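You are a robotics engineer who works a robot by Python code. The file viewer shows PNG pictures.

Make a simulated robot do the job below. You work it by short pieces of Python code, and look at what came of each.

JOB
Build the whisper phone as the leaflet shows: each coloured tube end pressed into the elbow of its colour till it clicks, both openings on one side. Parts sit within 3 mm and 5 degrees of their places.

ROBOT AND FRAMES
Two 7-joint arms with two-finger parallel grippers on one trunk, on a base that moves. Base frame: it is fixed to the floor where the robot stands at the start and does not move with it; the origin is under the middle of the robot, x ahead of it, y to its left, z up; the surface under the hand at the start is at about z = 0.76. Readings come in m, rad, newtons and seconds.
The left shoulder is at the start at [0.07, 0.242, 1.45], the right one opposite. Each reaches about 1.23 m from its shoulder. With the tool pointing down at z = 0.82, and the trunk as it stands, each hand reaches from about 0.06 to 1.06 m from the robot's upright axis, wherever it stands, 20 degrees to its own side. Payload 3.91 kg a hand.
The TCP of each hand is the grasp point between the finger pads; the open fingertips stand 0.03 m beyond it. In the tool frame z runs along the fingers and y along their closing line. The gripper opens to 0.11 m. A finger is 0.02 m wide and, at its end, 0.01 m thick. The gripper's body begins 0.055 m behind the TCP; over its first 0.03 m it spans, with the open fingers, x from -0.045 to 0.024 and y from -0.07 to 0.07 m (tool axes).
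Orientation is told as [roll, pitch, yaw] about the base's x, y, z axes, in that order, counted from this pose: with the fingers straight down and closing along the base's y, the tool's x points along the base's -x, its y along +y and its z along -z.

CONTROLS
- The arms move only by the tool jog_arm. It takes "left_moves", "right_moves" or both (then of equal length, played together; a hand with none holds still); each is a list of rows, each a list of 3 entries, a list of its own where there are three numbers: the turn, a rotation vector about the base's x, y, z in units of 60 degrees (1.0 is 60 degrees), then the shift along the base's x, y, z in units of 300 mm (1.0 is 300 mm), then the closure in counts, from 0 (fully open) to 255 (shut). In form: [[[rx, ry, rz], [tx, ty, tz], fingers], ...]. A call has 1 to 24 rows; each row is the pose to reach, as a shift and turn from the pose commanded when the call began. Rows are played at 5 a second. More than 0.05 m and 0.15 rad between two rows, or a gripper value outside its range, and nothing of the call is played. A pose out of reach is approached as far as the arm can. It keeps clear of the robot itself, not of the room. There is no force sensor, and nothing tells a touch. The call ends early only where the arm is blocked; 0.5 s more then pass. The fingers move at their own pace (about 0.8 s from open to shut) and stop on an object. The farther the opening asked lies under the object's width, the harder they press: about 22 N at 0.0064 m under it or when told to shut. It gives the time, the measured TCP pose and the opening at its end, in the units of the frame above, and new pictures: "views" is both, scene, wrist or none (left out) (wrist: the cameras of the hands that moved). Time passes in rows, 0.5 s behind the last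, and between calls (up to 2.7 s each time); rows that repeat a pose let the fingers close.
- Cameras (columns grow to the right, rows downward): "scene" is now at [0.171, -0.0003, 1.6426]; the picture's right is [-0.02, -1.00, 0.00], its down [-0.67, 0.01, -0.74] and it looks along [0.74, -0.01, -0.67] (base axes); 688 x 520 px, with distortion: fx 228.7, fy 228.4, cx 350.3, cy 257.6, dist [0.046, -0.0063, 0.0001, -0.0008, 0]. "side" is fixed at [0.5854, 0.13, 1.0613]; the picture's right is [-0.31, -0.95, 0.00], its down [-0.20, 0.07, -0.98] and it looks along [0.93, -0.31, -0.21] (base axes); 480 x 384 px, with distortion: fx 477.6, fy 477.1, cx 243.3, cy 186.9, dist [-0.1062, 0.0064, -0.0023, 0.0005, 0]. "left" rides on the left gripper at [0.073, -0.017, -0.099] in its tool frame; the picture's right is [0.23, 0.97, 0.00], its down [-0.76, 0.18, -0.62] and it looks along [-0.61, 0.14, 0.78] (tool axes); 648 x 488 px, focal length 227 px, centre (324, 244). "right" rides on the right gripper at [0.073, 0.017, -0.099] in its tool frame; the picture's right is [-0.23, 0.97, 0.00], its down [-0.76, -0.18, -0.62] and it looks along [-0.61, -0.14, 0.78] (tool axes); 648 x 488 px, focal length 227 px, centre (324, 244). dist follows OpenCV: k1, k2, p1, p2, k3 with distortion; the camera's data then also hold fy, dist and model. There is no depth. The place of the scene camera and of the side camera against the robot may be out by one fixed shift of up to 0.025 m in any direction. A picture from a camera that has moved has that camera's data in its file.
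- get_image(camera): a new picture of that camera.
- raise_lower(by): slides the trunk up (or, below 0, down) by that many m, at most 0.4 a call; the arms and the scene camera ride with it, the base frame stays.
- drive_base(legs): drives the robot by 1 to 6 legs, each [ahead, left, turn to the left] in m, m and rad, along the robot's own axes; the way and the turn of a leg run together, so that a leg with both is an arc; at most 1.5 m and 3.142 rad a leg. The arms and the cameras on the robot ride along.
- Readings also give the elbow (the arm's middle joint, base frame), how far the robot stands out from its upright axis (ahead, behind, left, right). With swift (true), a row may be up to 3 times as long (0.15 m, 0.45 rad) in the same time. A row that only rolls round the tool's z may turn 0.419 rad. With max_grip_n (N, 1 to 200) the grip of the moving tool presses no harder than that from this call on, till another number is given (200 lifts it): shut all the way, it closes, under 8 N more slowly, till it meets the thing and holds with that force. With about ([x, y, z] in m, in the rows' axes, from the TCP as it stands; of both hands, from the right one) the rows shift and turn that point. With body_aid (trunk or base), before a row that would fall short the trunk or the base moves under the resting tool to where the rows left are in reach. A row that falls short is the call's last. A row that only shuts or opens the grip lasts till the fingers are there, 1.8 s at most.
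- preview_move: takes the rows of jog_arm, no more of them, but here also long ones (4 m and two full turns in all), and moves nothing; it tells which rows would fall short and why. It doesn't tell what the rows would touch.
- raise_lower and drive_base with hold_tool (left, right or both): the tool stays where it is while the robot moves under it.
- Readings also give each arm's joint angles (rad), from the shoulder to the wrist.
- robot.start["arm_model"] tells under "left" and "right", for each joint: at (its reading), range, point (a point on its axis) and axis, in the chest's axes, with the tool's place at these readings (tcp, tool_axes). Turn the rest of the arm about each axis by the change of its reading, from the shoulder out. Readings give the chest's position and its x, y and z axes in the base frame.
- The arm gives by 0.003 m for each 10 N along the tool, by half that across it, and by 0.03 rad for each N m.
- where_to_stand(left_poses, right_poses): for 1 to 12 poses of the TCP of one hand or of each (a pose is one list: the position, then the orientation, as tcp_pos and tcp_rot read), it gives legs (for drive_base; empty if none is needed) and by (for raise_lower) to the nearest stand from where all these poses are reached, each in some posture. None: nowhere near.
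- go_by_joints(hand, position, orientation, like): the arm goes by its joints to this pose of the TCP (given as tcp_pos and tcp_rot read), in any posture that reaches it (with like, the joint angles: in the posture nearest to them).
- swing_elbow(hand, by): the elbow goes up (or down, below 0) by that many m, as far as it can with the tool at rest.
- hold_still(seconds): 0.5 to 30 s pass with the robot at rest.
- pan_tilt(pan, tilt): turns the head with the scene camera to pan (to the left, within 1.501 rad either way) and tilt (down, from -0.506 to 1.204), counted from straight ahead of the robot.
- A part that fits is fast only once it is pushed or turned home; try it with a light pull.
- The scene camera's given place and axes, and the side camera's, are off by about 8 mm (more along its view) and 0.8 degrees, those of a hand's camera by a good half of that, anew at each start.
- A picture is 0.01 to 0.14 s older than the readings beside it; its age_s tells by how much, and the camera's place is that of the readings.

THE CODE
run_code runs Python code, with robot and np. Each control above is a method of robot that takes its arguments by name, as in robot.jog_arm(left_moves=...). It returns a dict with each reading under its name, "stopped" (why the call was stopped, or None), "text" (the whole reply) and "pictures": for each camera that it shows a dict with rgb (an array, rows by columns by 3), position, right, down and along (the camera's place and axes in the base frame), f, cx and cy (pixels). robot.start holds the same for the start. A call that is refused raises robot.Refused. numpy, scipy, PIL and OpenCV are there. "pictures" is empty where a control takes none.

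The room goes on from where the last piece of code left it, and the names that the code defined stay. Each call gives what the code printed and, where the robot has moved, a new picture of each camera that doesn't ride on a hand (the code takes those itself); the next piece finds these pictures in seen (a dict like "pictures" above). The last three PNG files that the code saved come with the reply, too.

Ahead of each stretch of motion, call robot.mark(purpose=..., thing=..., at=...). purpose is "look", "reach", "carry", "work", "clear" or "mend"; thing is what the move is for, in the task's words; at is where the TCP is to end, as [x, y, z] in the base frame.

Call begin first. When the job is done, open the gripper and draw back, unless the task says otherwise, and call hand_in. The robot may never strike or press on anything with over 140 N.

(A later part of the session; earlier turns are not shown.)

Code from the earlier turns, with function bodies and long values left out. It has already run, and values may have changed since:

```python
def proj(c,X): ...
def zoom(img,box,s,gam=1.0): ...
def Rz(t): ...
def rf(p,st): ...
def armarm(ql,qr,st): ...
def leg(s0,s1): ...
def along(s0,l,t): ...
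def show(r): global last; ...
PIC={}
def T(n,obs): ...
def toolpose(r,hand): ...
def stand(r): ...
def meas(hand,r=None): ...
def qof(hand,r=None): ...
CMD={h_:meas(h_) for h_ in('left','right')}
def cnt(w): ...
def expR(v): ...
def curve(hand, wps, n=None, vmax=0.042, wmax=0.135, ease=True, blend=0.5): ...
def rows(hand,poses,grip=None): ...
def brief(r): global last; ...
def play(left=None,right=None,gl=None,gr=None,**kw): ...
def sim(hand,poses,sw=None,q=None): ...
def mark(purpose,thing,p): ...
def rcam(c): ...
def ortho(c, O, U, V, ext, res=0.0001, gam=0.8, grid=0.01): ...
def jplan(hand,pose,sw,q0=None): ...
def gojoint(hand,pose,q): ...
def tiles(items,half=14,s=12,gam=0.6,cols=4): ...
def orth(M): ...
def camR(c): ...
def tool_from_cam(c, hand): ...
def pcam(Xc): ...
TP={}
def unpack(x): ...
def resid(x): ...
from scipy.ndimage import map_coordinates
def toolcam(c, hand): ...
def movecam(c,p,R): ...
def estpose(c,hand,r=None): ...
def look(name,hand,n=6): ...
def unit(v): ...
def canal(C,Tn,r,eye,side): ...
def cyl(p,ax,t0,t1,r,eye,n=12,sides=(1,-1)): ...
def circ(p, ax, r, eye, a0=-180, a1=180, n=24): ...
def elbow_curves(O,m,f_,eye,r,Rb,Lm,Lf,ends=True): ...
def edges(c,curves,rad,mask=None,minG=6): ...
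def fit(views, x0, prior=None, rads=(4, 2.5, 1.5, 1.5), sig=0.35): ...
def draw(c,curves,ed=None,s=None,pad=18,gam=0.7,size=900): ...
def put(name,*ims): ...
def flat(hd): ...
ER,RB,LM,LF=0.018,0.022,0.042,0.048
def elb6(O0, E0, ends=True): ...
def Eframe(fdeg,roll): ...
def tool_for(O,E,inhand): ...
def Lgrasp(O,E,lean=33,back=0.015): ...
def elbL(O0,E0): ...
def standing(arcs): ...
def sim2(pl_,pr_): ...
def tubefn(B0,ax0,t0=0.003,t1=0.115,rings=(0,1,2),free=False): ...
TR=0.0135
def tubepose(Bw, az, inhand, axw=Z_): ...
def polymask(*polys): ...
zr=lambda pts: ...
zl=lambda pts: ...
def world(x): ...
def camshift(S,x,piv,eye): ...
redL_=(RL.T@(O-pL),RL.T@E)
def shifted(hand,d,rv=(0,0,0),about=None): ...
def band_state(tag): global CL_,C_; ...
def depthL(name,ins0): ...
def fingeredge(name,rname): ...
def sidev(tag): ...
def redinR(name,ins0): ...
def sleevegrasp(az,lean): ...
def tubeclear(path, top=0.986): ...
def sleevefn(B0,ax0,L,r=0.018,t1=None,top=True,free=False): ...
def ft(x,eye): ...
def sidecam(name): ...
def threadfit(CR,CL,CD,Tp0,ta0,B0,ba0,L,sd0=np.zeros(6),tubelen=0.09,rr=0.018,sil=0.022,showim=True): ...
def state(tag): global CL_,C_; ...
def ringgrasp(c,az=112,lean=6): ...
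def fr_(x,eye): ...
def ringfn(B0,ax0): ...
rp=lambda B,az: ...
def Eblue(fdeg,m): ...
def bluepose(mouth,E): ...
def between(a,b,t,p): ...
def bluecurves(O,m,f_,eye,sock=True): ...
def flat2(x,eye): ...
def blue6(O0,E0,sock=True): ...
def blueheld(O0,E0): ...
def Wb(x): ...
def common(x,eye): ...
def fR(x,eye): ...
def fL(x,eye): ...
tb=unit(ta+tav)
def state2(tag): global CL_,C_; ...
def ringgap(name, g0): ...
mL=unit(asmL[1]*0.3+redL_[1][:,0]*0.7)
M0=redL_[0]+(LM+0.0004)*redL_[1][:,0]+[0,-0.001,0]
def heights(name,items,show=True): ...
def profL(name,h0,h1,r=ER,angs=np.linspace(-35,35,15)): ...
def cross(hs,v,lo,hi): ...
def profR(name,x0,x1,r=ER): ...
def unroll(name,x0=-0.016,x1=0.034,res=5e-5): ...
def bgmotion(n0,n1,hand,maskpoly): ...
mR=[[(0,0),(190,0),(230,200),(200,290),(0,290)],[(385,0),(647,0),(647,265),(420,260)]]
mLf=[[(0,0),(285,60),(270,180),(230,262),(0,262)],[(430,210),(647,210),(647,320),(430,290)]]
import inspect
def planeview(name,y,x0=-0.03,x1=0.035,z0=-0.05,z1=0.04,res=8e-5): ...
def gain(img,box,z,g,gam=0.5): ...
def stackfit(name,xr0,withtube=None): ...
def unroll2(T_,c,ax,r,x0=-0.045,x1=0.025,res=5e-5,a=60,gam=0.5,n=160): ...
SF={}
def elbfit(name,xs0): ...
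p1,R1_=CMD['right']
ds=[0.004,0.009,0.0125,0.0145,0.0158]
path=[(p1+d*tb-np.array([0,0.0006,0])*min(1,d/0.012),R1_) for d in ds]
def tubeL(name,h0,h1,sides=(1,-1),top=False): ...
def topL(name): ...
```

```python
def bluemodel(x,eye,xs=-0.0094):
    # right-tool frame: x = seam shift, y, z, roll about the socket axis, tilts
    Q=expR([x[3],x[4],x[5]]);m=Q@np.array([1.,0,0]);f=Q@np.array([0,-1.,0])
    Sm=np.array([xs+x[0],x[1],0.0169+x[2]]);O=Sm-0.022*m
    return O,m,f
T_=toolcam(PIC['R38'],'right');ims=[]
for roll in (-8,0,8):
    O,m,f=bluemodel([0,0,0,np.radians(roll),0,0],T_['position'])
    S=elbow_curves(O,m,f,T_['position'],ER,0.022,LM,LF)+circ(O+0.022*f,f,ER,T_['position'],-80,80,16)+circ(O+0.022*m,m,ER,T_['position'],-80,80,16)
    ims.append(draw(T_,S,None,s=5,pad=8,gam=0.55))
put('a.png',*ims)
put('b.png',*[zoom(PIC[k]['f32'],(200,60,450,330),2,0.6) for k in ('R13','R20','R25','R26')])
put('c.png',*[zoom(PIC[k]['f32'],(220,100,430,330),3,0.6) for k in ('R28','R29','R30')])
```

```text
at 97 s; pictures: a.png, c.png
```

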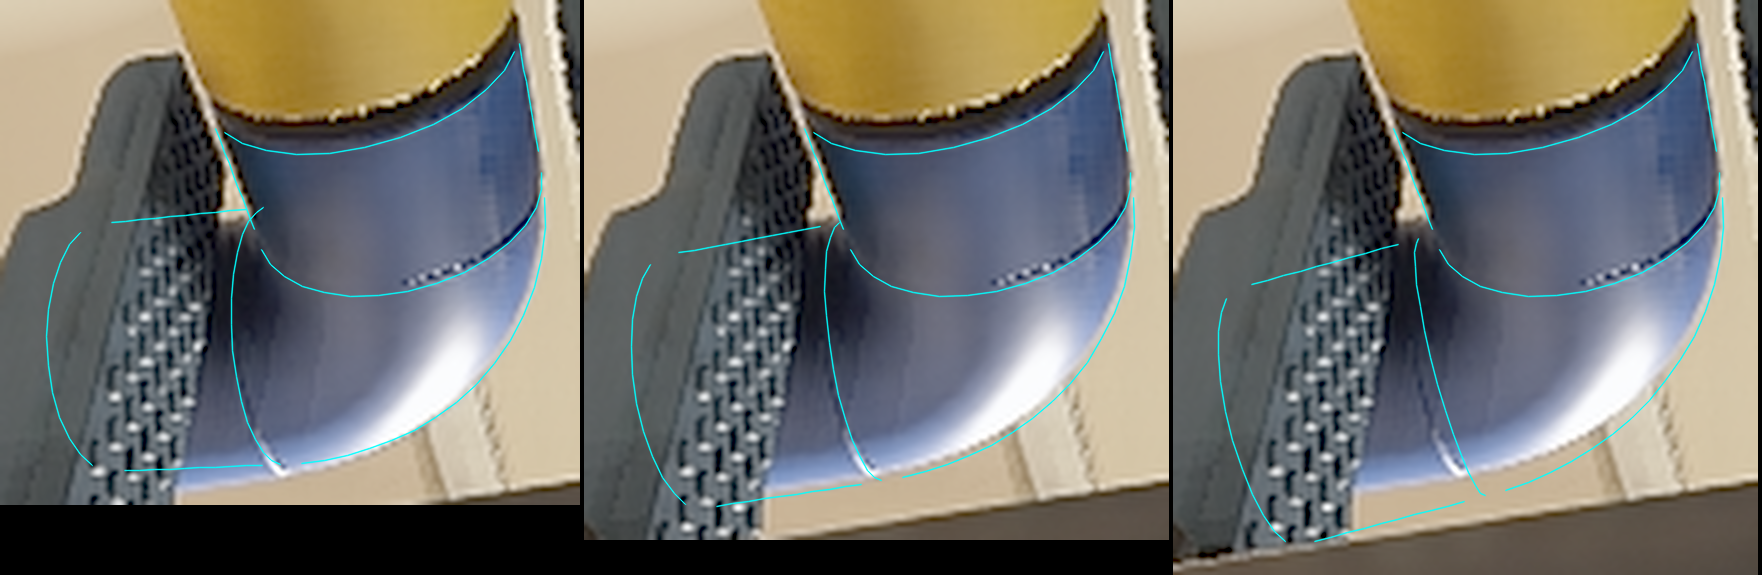

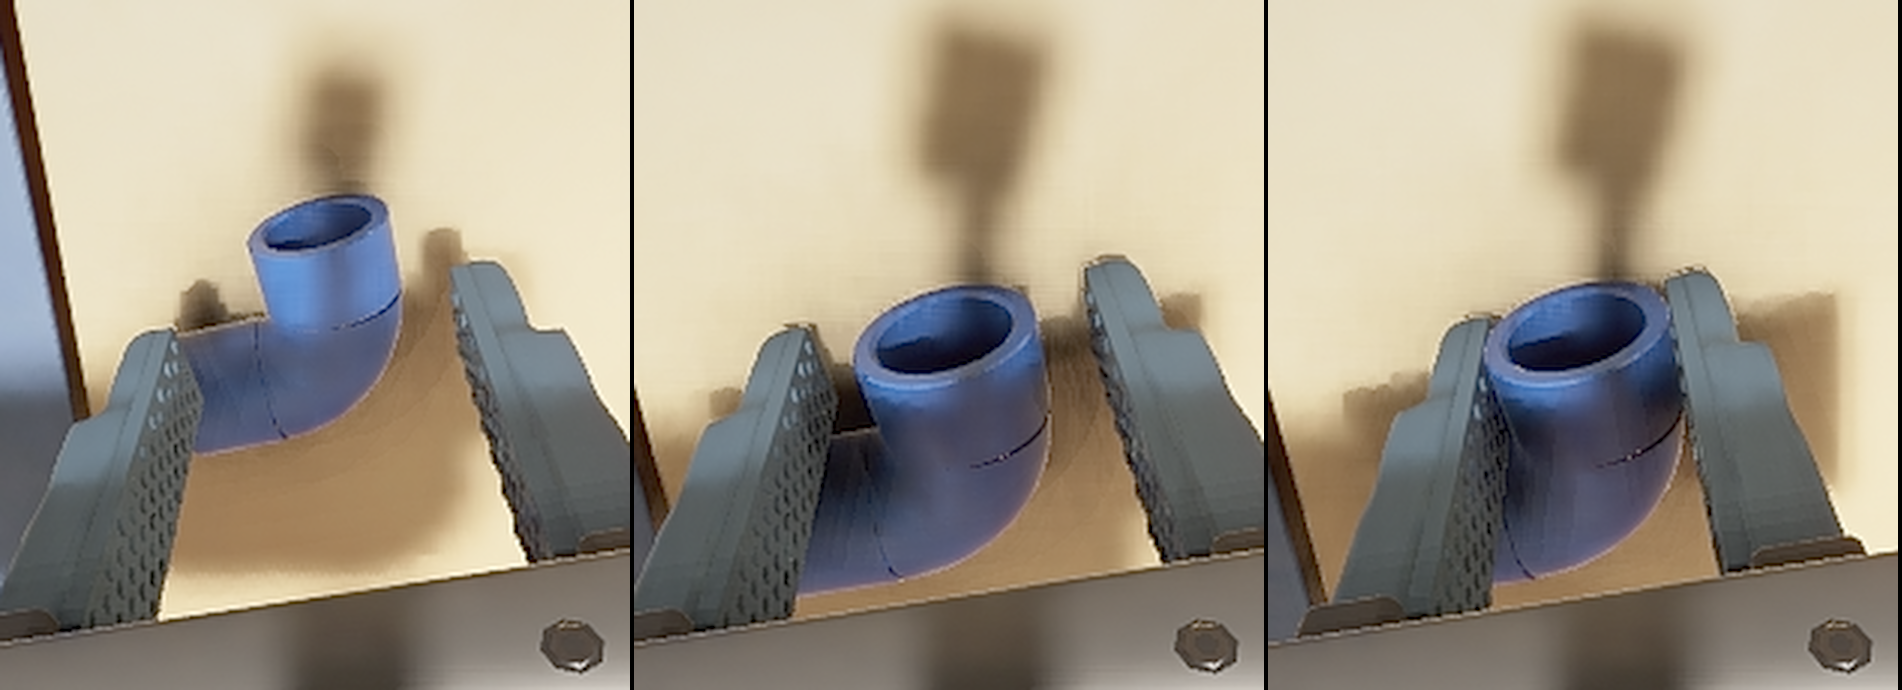

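```python
ims=[]
for k,kl in (('R13','L13'),('R20','L20'),('R25','L25'),('R26','L26')):
    c=movecam(toolcam(PIC[k],'right'),*TP[k]);pL,RL=TP[kl]
    O=pL+RL@redL_[0];E=RL@redL_[1]
    S=elbow_curves(O,E[:,0],E[:,1],c['position'],ER,0.022,LM,LF)+circ(O+0.022*E[:,1],E[:,1],ER,c['position'],-80,80,16)
    ims.append(draw(c,S,None,pad=25,gam=0.6,size=480))
    print(k,np.degrees(np.arctan2(E[1,1],E[0,1])))
put('d.png',*ims)
```

```text
R13 -79.95579820835167
R20 -80.05141763329286
R25 -79.9538130861971
R26 -79.98825456495373
at 97 s; pictures: d.png
```

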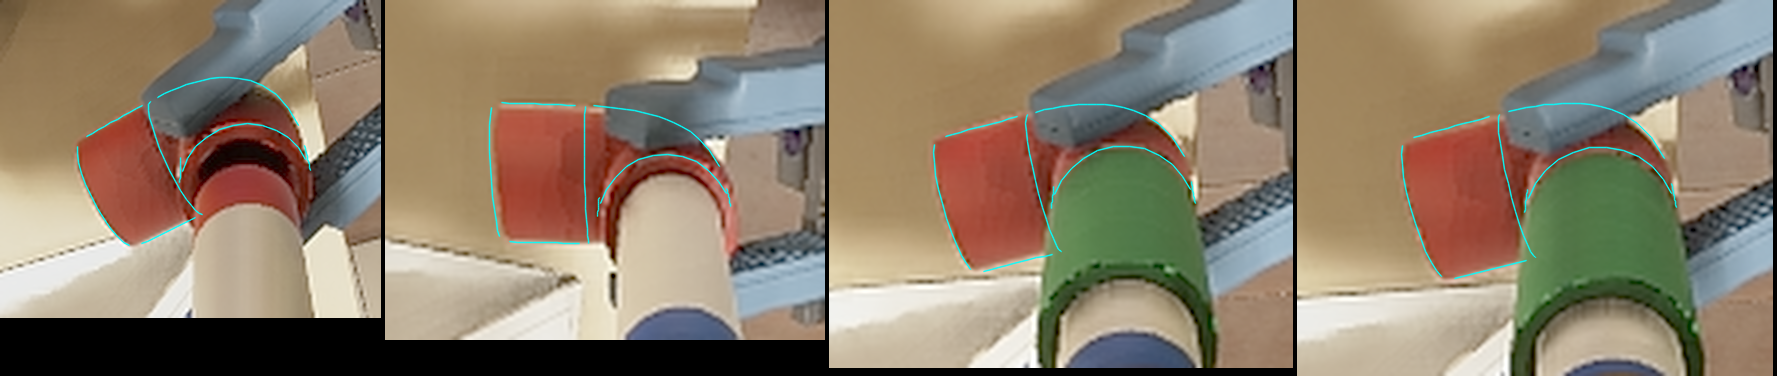

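```python
def edgepos(name,p,d,half=5,w=4,cam=None):
    im=PIC[name]['f32'];d=unit(np.array(d,float));t=np.array([-d[1],d[0]]);ts=np.arange(-half,half+.01,0.1)
    P=np.array(p,float)+ts[:,None,None]*d+np.linspace(-w,w,2*w+1)[None,:,None]*t
    pr=np.stack([map_coordinates(im[...,k_],[P[...,1],P[...,0]],order=1).mean(1) for k_ in range(3)],1)
    g=np.linalg.norm(pr[12:]-pr[:-12],axis=1);tt=ts[6:-6];j=np.argmax(g);lo,hi=max(0,j-8),min(len(g),j+9);ww=np.maximum(g[lo:hi]-0.6*g[j],0)
    return (ww@tt[lo:hi])/ww.sum()
# left camera features (pixels): crop origin (280,0), zoom 3, panel starts at 604
cv=lambda x,y:(280+(x-604)/3,y/3)
FL={'red bottom':(cv(715,858),(0,1),3,2),'red mouth':(cv(765,585),(-0.17,1),3,4),'seam':(cv(740,700),(-0.2,1),3,4),'sleeve top':(cv(815,213),(0,1),3,3),'ring top':(cv(845,105),(0,1),3,3),
    'sleeve L':(cv(715,350),(1,0.15),3,6),'sleeve R':(cv(902,370),(1,0.2),3,6),'ring L':(cv(746,180),(1,0.17),3,4),'blue L':(cv(767,50),(1,0.17),3,6)}
print('     ',*['%10s'%k for k in FL])
for k in ['L%d'%i for i in (28,31,32,33,34,36,37,38,39,40,41,42)]:
    print(k,'  ',*['%10.2f'%edgepos(k,p,d,h,w) for p,d,h,w in FL.values()])
for k in ['L%d'%i for i in (11,13,14,15,16,17,18,22,23,27)]:
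    print(k,'  ',*['%10.2f'%edgepos(k,p,d,h,w) for p,d,h,w in list(FL.values())[:3]])
put('d.png',*[zoom(PIC[k]['f32'],(0,100,100,310),4,0.6) for k in ('D39','D40','D41','D42')])
```

```text
red bottom  red mouth       seam sleeve top   ring top   sleeve L   sleeve R     ring L     blue L
L28         -0.59       0.02      -1.38      -2.34      -1.53      -1.01      -1.67      -1.25      -0.91
L31          0.44       0.02      -1.38      -2.29      -1.14      -1.01      -1.43      -1.25      -0.81
L32          0.44       0.02      -1.37      -2.18      -0.43      -0.90      -1.36      -0.83      -1.72
L33          0.44      -0.02      -1.43      -2.03       0.27      -0.89      -1.43      -0.81      -0.76
L34          0.45      -0.02      -1.41      -2.07       0.09      -0.57      -1.02      -0.41      -0.94
L36          0.44      -0.01      -1.44      -2.12       0.11      -0.59      -1.02      -0.44      -0.65
L37          0.44      -0.02      -1.40       0.13       0.34      -1.03      -1.65      -1.77      -2.37
L38          0.44       0.23      -1.38      -1.55       0.34      -0.76      -1.30      -0.70      -0.39
L39          0.45       0.30      -1.41      -2.27      -1.26      -0.42      -0.72      -0.21      -0.84
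L40          0.44       0.51      -1.44      -2.24      -1.23      -0.42      -0.73      -0.21      -0.63
L41          0.44       0.17      -1.40      -2.28      -1.25      -0.42      -0.72      -0.21      -0.19
L42          0.44       0.02      -1.39      -1.32       0.45      -0.13      -0.64       0.05      -0.79
L11          0.34      -0.09      -1.76
L13          0.43       0.16      -0.68
L14          0.42       0.54       2.05
L15          0.45       0.24       2.08
L16          0.45       0.28       2.10
L17          0.45       0.27       2.10
L18          0.41       1.43      -1.35
L22          0.44       0.83       2.09
L23          0.38       0.02      -1.38
L27          0.44       0.90       2.08
at 97 s; pictures: d.png
```

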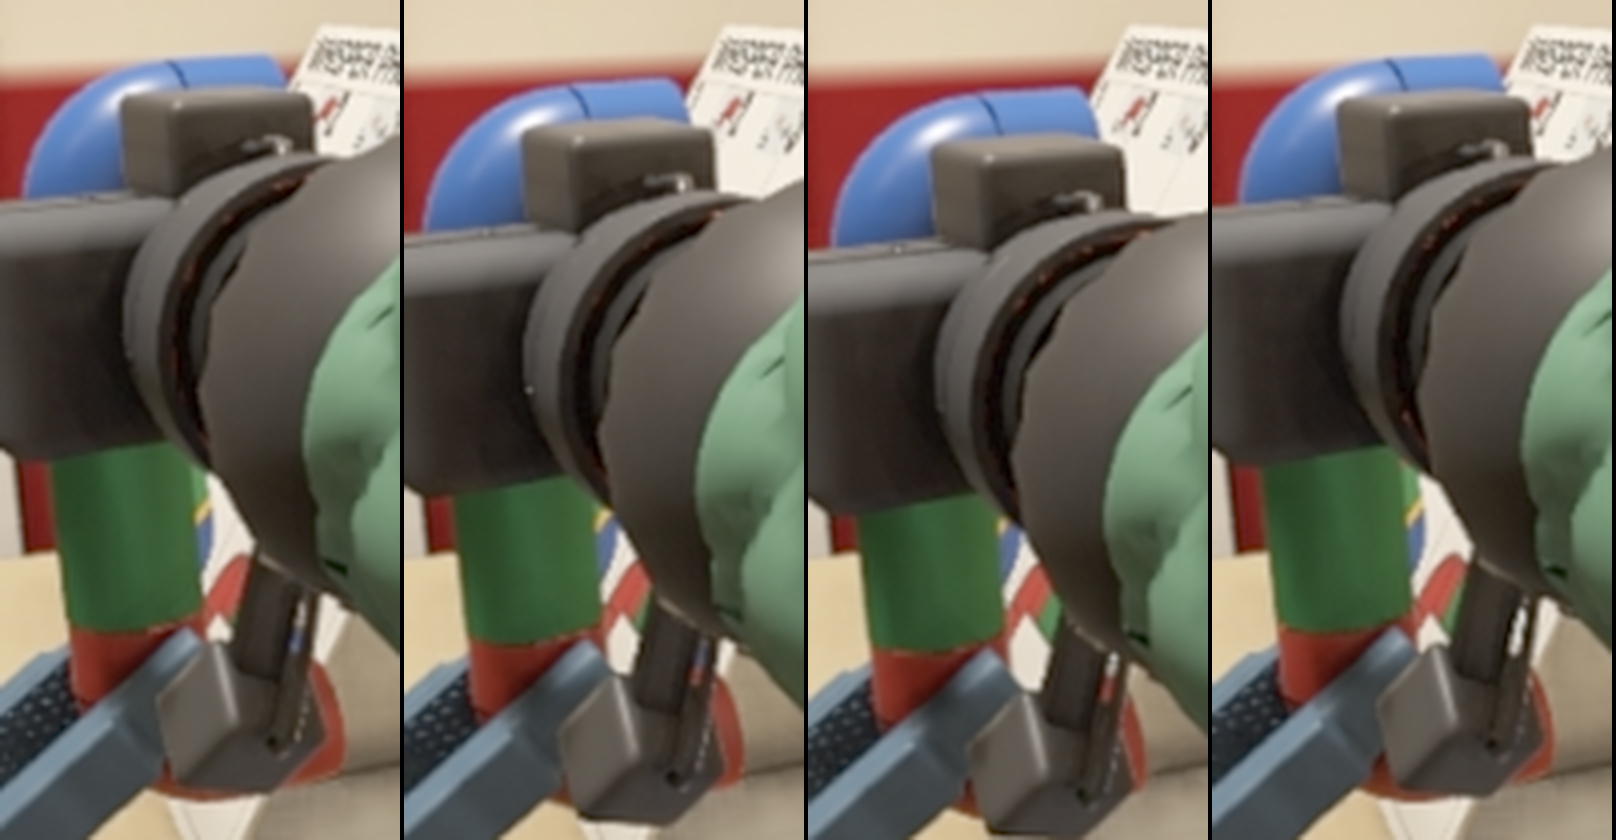

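```python
import linecache
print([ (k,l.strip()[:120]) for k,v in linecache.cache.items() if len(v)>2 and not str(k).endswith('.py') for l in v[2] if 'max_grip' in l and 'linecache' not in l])
def prof(name,x0,x1,a0=-5,a1=25,step=0.0004):
    T_=toolcam(PIC[name],'right');c=np.array([0,0,0.0177]);arc=circ(c,np.array([1.,0,0]),ER,T_['position'],a0,a1,15)[0]
    for x in np.arange(x0,x1,step):
        uv=proj(T_,arc+[x,0,0]);v=[map_coordinates(T_['f32'][...,k_],[uv[:,1],uv[:,0]],order=1).mean() for k_ in range(3)]
        print('%.1f:'%(x*1e3),np.round(v).astype(int),end='  ')
    print()
for nm,a,b in (('R32',0.008,0.024),('R42',0.008,0.0172),('R39',0.010,0.0178),('R35',0.008,0.0155),('R37',0.023,0.030)):
    print(nm);prof(nm,a,b,step=0.0006)
put('d.png',gain(PIC['R42']['f32'],(285,195,365,245),11,4),gain(PIC['R32']['f32'],(278,185,358,235),11,4))
put('e.png',gain(PIC['L42']['f32'],(328,15,400,60),12,5),gain(PIC['L32']['f32'],(328,0,400,45),12,5))
```

```text
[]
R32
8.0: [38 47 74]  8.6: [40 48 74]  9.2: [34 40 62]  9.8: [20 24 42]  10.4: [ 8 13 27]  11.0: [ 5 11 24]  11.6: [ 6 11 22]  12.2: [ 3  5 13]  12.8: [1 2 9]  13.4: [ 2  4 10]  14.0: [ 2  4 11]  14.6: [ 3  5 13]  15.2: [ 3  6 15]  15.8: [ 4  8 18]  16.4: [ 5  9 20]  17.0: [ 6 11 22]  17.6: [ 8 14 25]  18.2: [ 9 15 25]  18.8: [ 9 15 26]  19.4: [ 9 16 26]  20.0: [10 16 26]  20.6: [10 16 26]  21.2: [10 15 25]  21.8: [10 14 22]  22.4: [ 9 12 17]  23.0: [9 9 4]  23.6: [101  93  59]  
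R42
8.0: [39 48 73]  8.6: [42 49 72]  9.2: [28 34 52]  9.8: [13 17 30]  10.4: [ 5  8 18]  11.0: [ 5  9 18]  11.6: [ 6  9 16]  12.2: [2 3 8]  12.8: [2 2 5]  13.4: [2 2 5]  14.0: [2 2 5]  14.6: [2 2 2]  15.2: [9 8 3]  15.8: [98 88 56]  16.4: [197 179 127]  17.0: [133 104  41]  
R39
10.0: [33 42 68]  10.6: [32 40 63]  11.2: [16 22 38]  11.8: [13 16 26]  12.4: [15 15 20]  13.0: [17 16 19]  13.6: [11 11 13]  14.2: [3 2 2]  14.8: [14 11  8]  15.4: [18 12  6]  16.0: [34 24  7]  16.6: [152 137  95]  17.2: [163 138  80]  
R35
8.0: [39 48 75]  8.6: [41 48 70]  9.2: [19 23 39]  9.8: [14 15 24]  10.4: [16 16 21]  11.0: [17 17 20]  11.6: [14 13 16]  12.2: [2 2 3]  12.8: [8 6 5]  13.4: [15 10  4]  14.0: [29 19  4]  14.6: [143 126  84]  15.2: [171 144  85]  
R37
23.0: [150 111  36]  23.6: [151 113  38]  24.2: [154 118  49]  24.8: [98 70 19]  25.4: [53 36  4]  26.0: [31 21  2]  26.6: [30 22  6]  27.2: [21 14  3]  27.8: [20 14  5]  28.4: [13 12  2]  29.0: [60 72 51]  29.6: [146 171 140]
at 97 s; pictures: d.png, e.png
```

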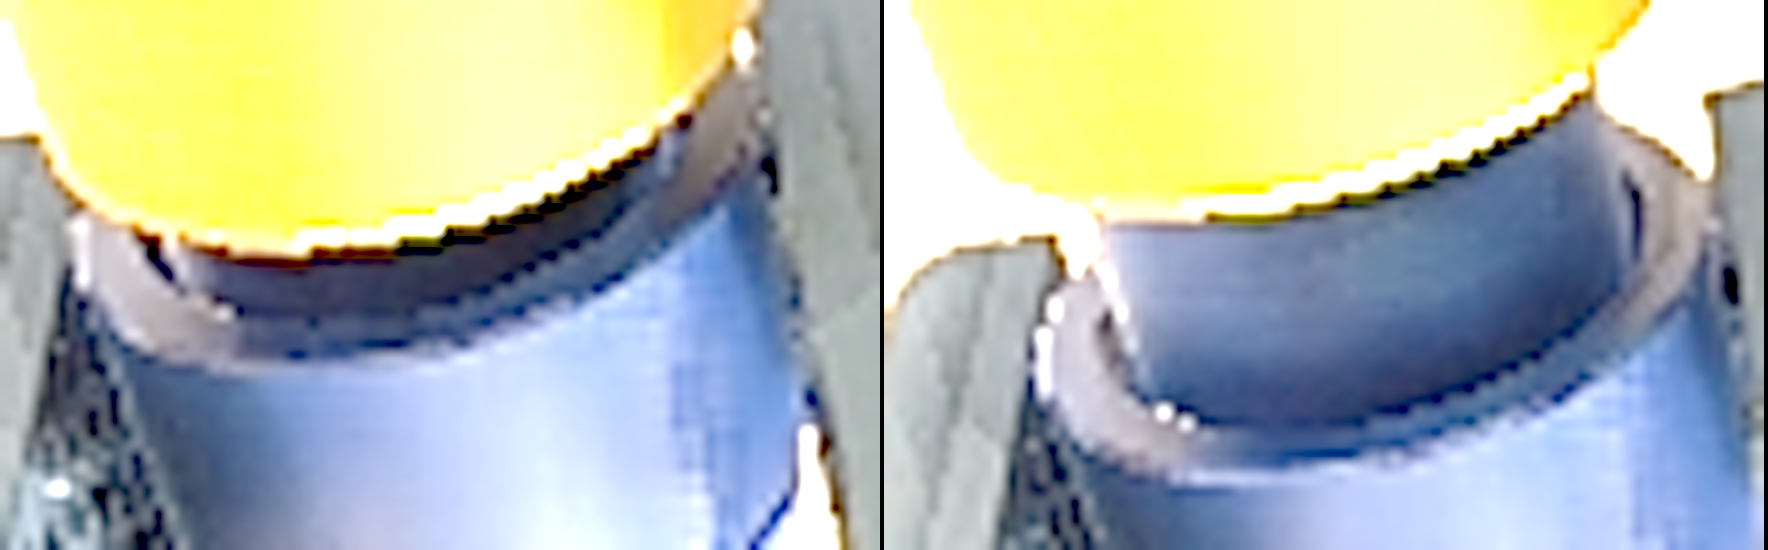

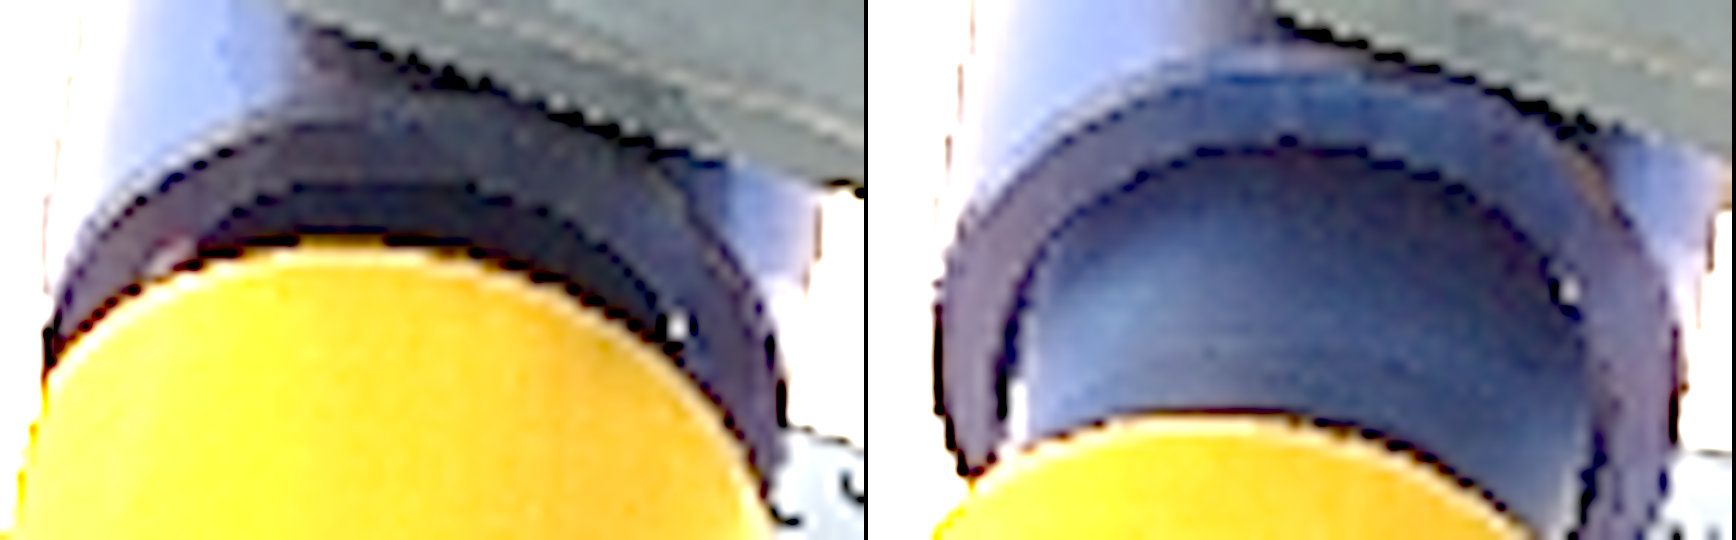

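```python
p0,R0_=CMD['right']
mark('mend','grip the blue elbow clear of the ring',p0)
r=play(right=[(p0,R0_)]*3,gr=[cnt(0.043),cnt(0.043),255])
state2('43')
put('a.png',zoom(PIC['L42']['f32'],(320,0,480,110),6,0.5),zoom(PIC['L43']['f32'],(320,0,480,110),6,0.5))
put('b.png',np.vstack([unroll('R39'),unroll('R42'),unroll('R43')]))
bgmotion('L31','L43','left',mLf)
for k in ('L42','L43'): print(k,'  ',*['%10.2f'%edgepos(k,p,d,h,w) for p,d,h,w in FL.values()])
```

```text
t 98.1 stopped: None stand [ 0.783  0.313 -0.598  1.45 ]
  left [ 1.1127 -0.0438  0.8604] err [ 0.  -0.6  0.2] [0.16 0.01 0.03] w 0.0353 q [ 0.129  0.394 -1.192  1.576 -2.531 -0.929 -0.393] sw 34 clr 0.025 table
  right [ 1.0977 -0.0613  0.9822] err [ 0.5 -0.7  0.7] [ 0.26 -0.04  0.1 ] w 0.0354 q [-0.387  0.682 -0.429  2.201 -0.597  0.115  0.97 ] sw 50 clr 0.112 table
["right joints allow a turn about the tool's z of: [3.84, -4.712]"]
L31 L43 300 dp [ 0.16 -0.11 -0.12] drot [ 0.08  0.   -0.01] med 0.04
L42          0.44       0.02      -1.39      -1.32       0.45      -0.13      -0.64       0.05      -0.79
L43          0.44       0.01      -1.40      -0.59       1.50      -0.23      -0.87      -0.36      -0.63
at 98 s; pictures: scene, side, o.png, a.png, b.png
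```

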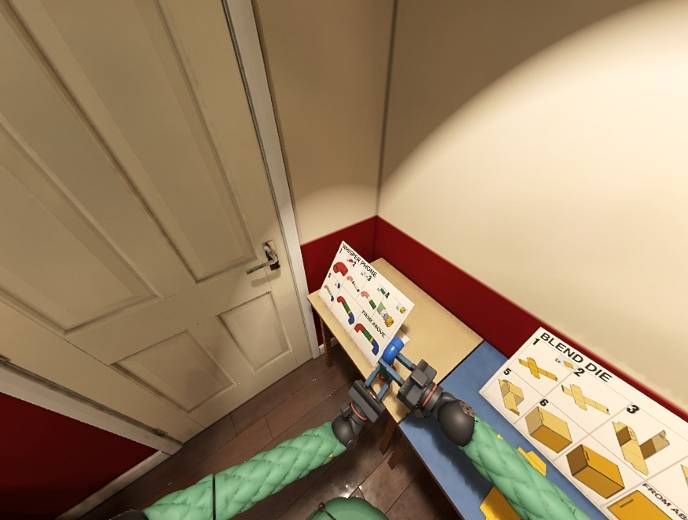

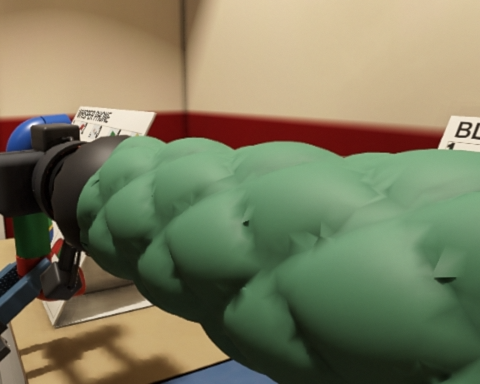

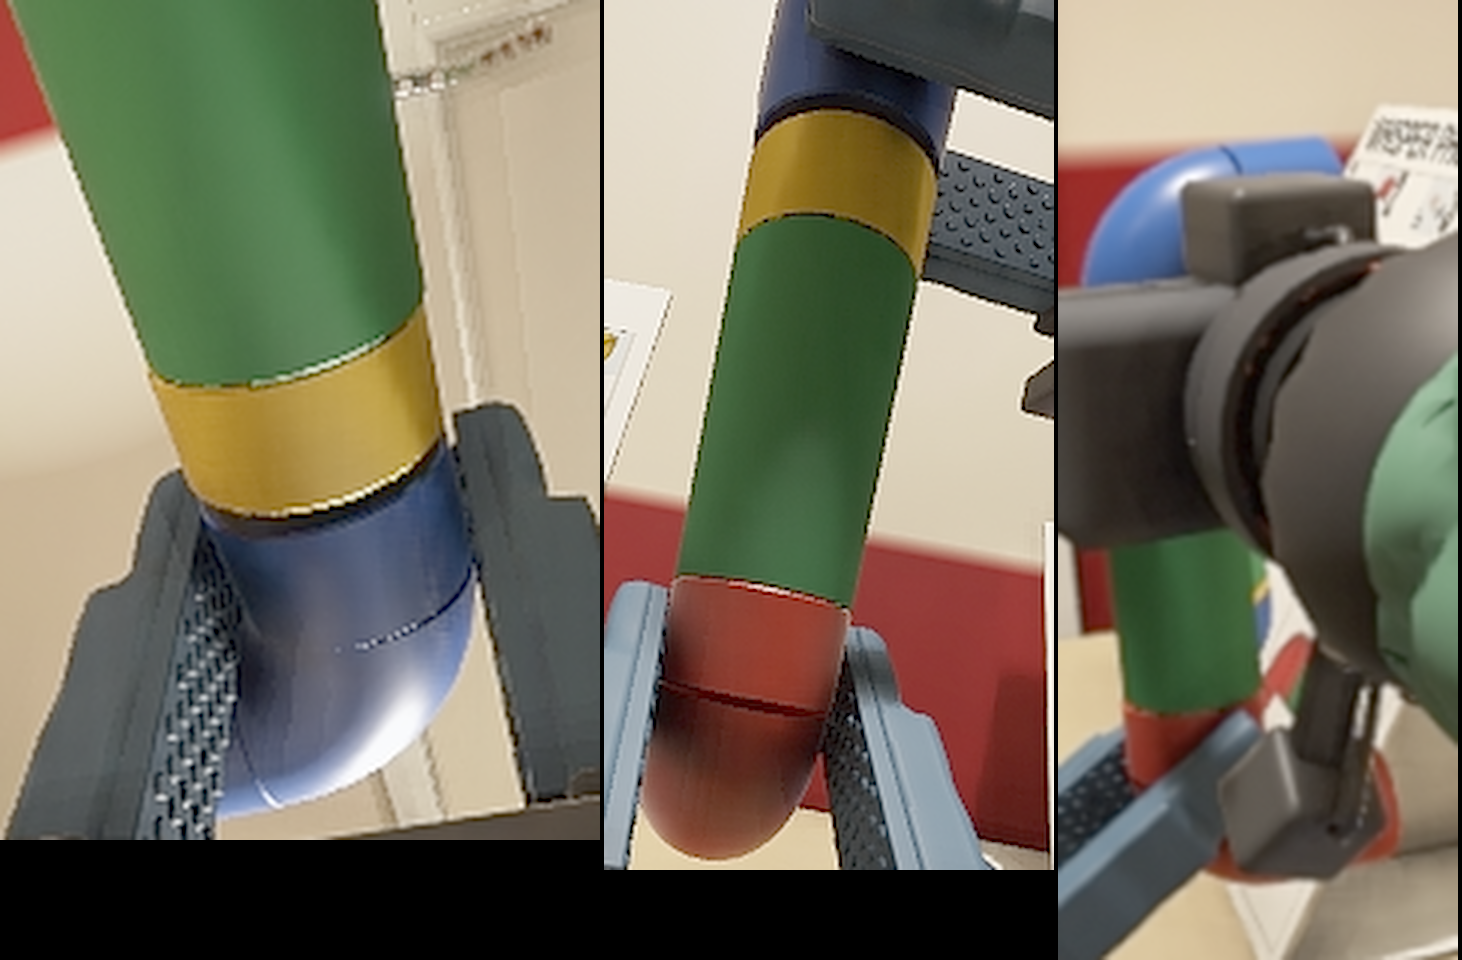

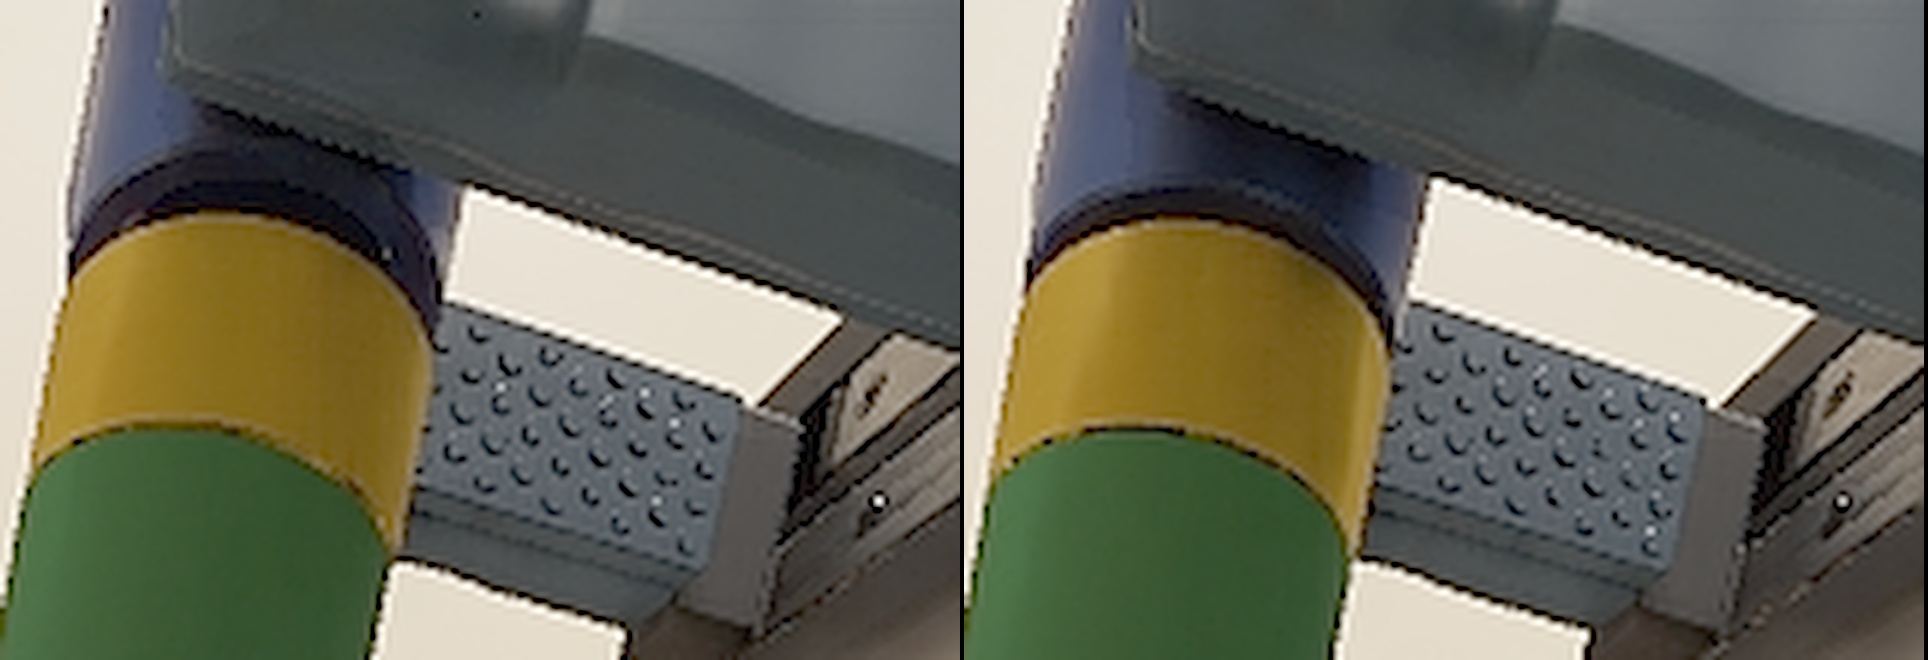

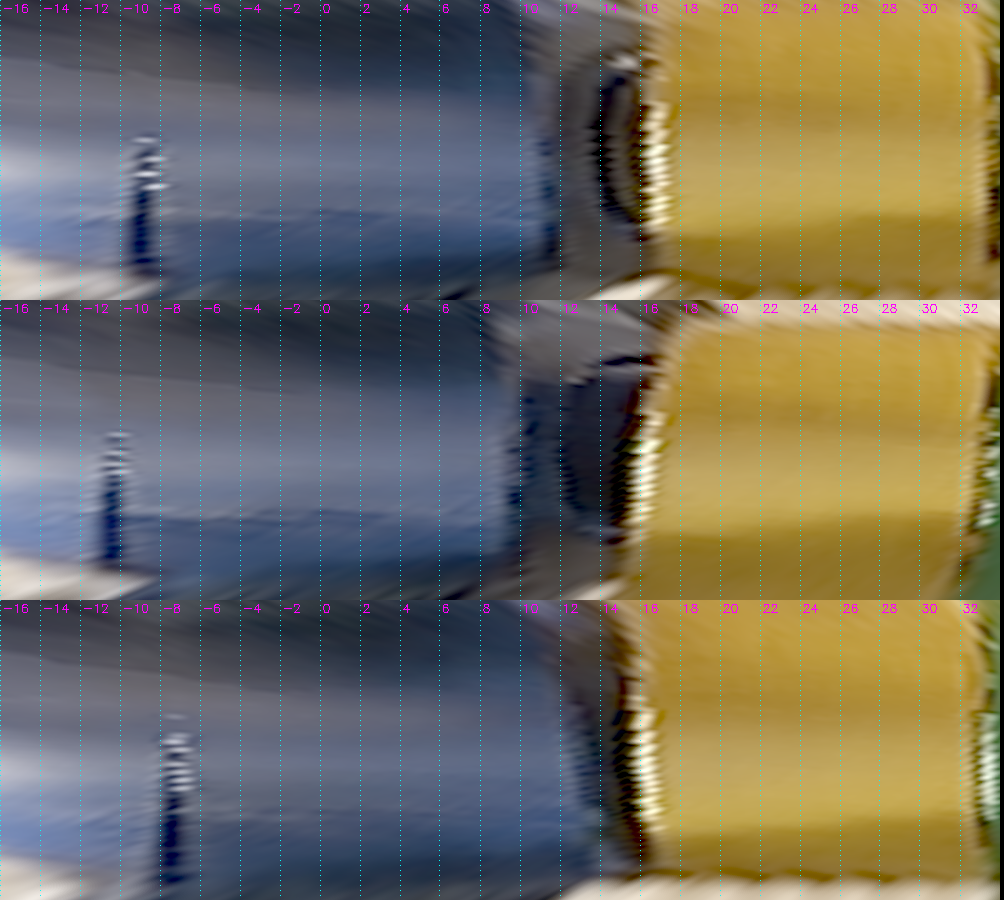

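```python
def bluefit(name,xs,tz0=0.0,show=False):
    T_=toolcam(PIC[name],'right')
    def fn(x,eye):
        O,m,f=bluemodel(x,eye,xs)
        S=elbow_curves(O,m,f,eye,ER,0.022,LM,LF,ends=False)
        out=[S[0]]+cyl(O,m,0.026,0.040,ER,eye,10)
        L_=cyl(O,f,0.024,0.034,ER,eye,8);out.append(max(L_,key=lambda c:proj(T_,c)[:,1].mean()))
        out+=circ(O+0.0215*m,m,ER,eye,10,65,8)+circ(O+(LM-0.0004)*m,m,ER,eye,-60,60,14)
        return out
    x,ED=fit([(T_,fn,None)],[0,0,0,0,0,tz0],prior=[.002,.002,.002,.03,.02,.05],rads=(3,2,1.5,1.2))
    return x,draw(T_,fn(x,T_['position']),ED[0],s=5,pad=8,gam=0.5)
BF={};ims=[]
for nm,xs,t0 in (('R32',-0.0103,0),('R41',-0.0094,0),('R42',-0.0104,0),('R43',-0.0073,-0.04)):
    print(nm,end=' ');BF[nm],im=bluefit(nm,xs,t0);ims.append(im)
put('d.png',*ims)
x,T_=stackfit('R43',0.033)
put('e.png',*[zoom(PIC[k]['f32'],(0,100,100,200),6,0.6) for k in ('D38','D42','D43')])
```

```text
R32 fit n 71 rms px 0.33 x(mm) [ 2.73  0.16 -2.07 11.87  5.87 29.12] sd [0.29 0.09 0.28 8.52 5.67 4.89]
R41 fit n 70 rms px 0.37 x(mm) [  4.18   0.33  -3.38 -35.67 -15.28  36.44] sd [0.3  0.1  0.3  9.73 6.04 5.26]
R42 fit n 71 rms px 0.35 x(mm) [ 3.4   0.27 -2.51 33.34 27.77 25.73] sd [0.3  0.09 0.29 8.98 5.98 4.93]
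R43 fit n 70 rms px 0.28 x(mm) [  1.59   0.21  -1.51  19.75  -0.65 -24.19] sd [0.28 0.08 0.28 9.23 5.57 4.43]
fit n 61 rms px 0.25 x(mm) [ 34.19   0.17  -1.98   1.3  -10.04] sd [0.09 0.06 0.24 1.95 6.75]
at 98 s; pictures: d.png, e.png
```

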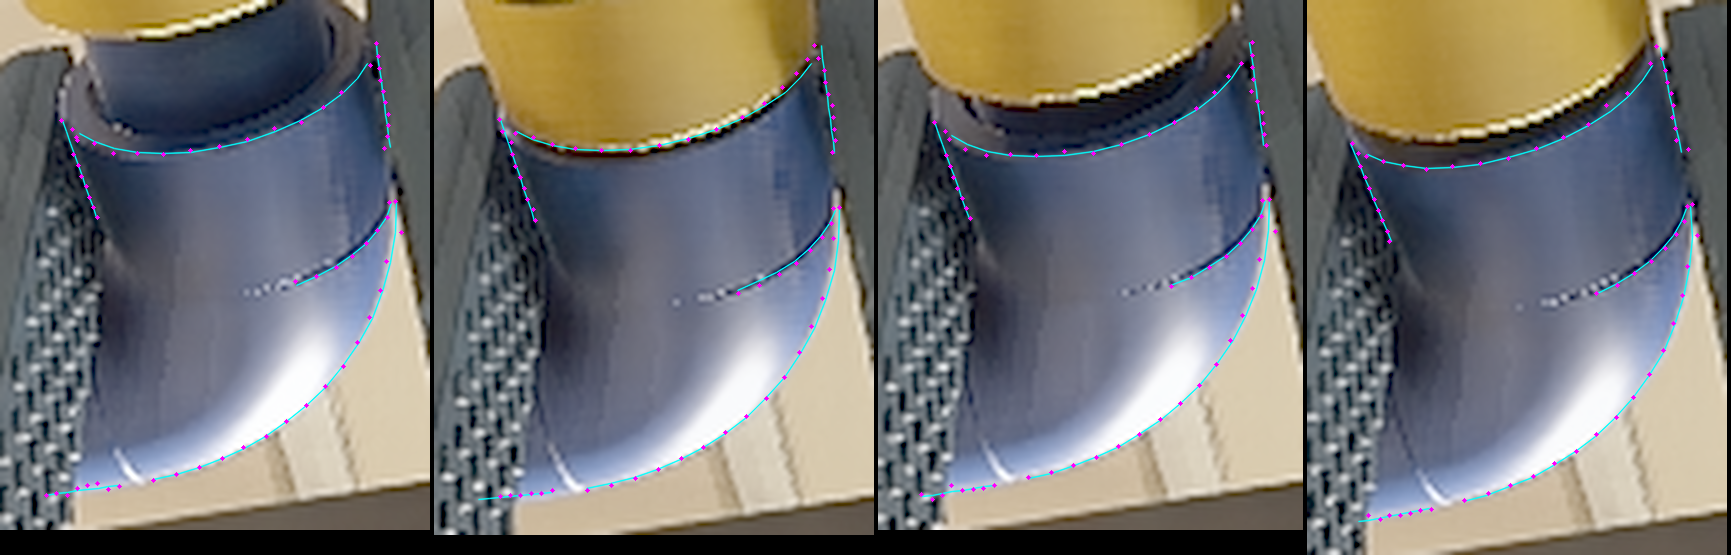

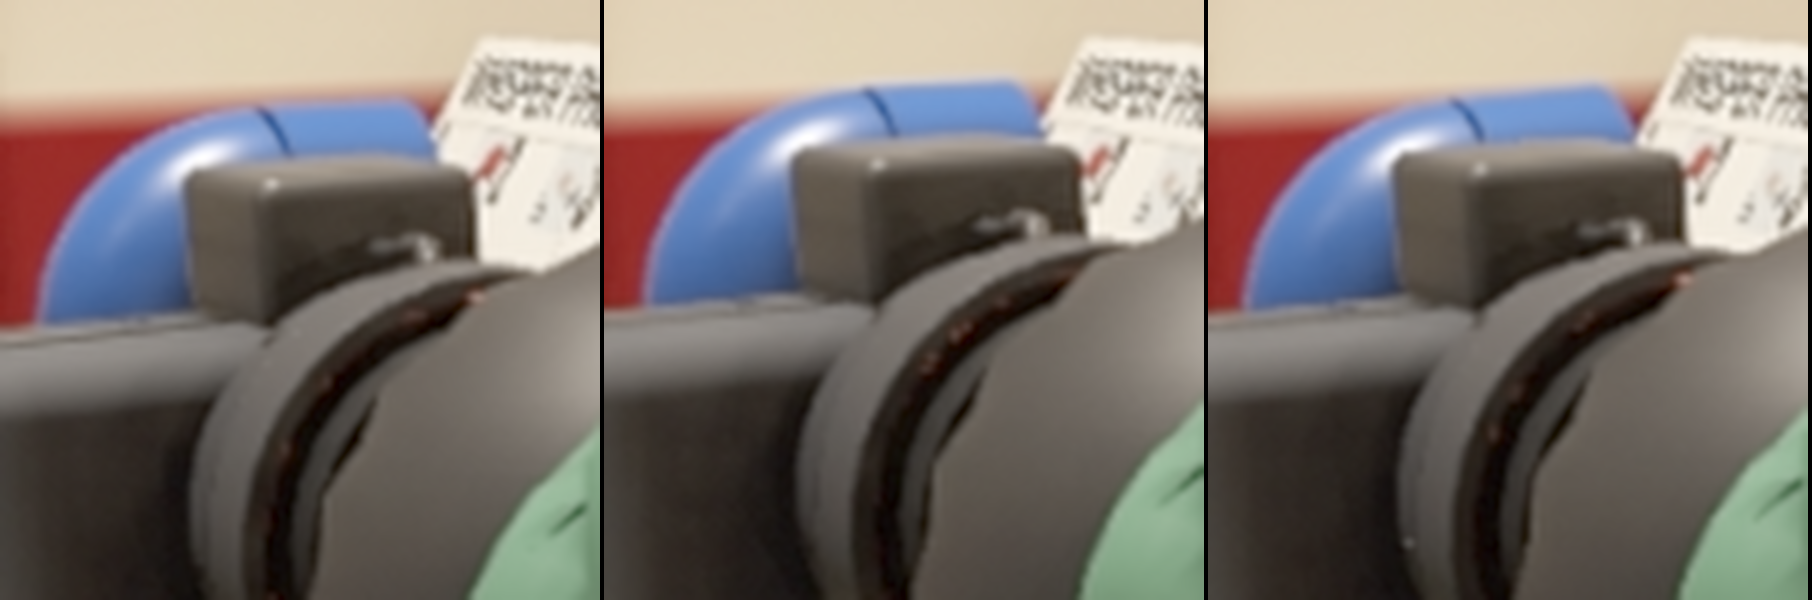

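```python
p0,R0_=CMD['right'];piv=p0+R0_@np.array([-0.0073,0,0.017])
pa,Ra=shifted('right',(0,0,0),0.045*R0_[:,2],about=piv);PRE4=(pa.copy(),Ra.copy())
ph,Rh=shifted('right',(0,0,0),0.028*R0_[:,2],about=piv)
path=[(ph,Rh)]+[(pa-d*tb,Ra) for d in (0.0012,0.004,0.007,0.0095,0.0112)]
mark('work','press the blue elbow onto the tube',path[-1][0])
r=play(right=path)
state2('44')
put('a.png',zoom(PIC['L41']['f32'],(320,0,480,110),6,0.5),zoom(PIC['L44']['f32'],(320,0,480,110),6,0.5))
put('b.png',np.vstack([unroll('R41'),unroll('R44')]))
bgmotion('L31','L44','left',mLf)
for k in ('L41','L43','L44'): print(k,'  ',*['%10.2f'%edgepos(k,p,d,h,w) for p,d,h,w in FL.values()])
put('c.png',*[zoom(PIC[k]['f32'],(0,100,100,200),6,0.6) for k in ('D36','D41','D44')])
```

```text
t 99.6 stopped: None stand [ 0.783  0.313 -0.598  1.45 ]
  left [ 1.1112 -0.0431  0.8555] err [-1.5  0.1 -4.7] [ 0.69 -0.04  0.01] w 0.0353 q [ 0.127  0.396 -1.194  1.573 -2.531 -0.927 -0.393] sw 34 clr 0.024 table
  right [ 1.0971 -0.061   0.9739] err [-0.1 -0.7  3.6] [ 0.07 -0.48  0.07] w 0.0356 q [-0.393  0.672 -0.426  2.187 -0.576  0.133  0.983] sw 49 clr 0.105 table
["right joints allow a turn about the tool's z of: [3.665, -4.712]"]
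L31 L44 300 dp [-0.2   1.34 -3.77] drot [0.55 0.03 0.02] med 0.04
L41          0.44       0.17      -1.40      -2.28      -1.25      -0.42      -0.72      -0.21      -0.19
L43          0.44       0.01      -1.40      -0.59       1.50      -0.23      -0.87      -0.36      -0.63
L44          0.44       0.02      -1.41      -1.49       0.48      -0.23      -0.83       0.05      -0.61
at 100 s; pictures: scene, side, a.png, b.png, c.png
```

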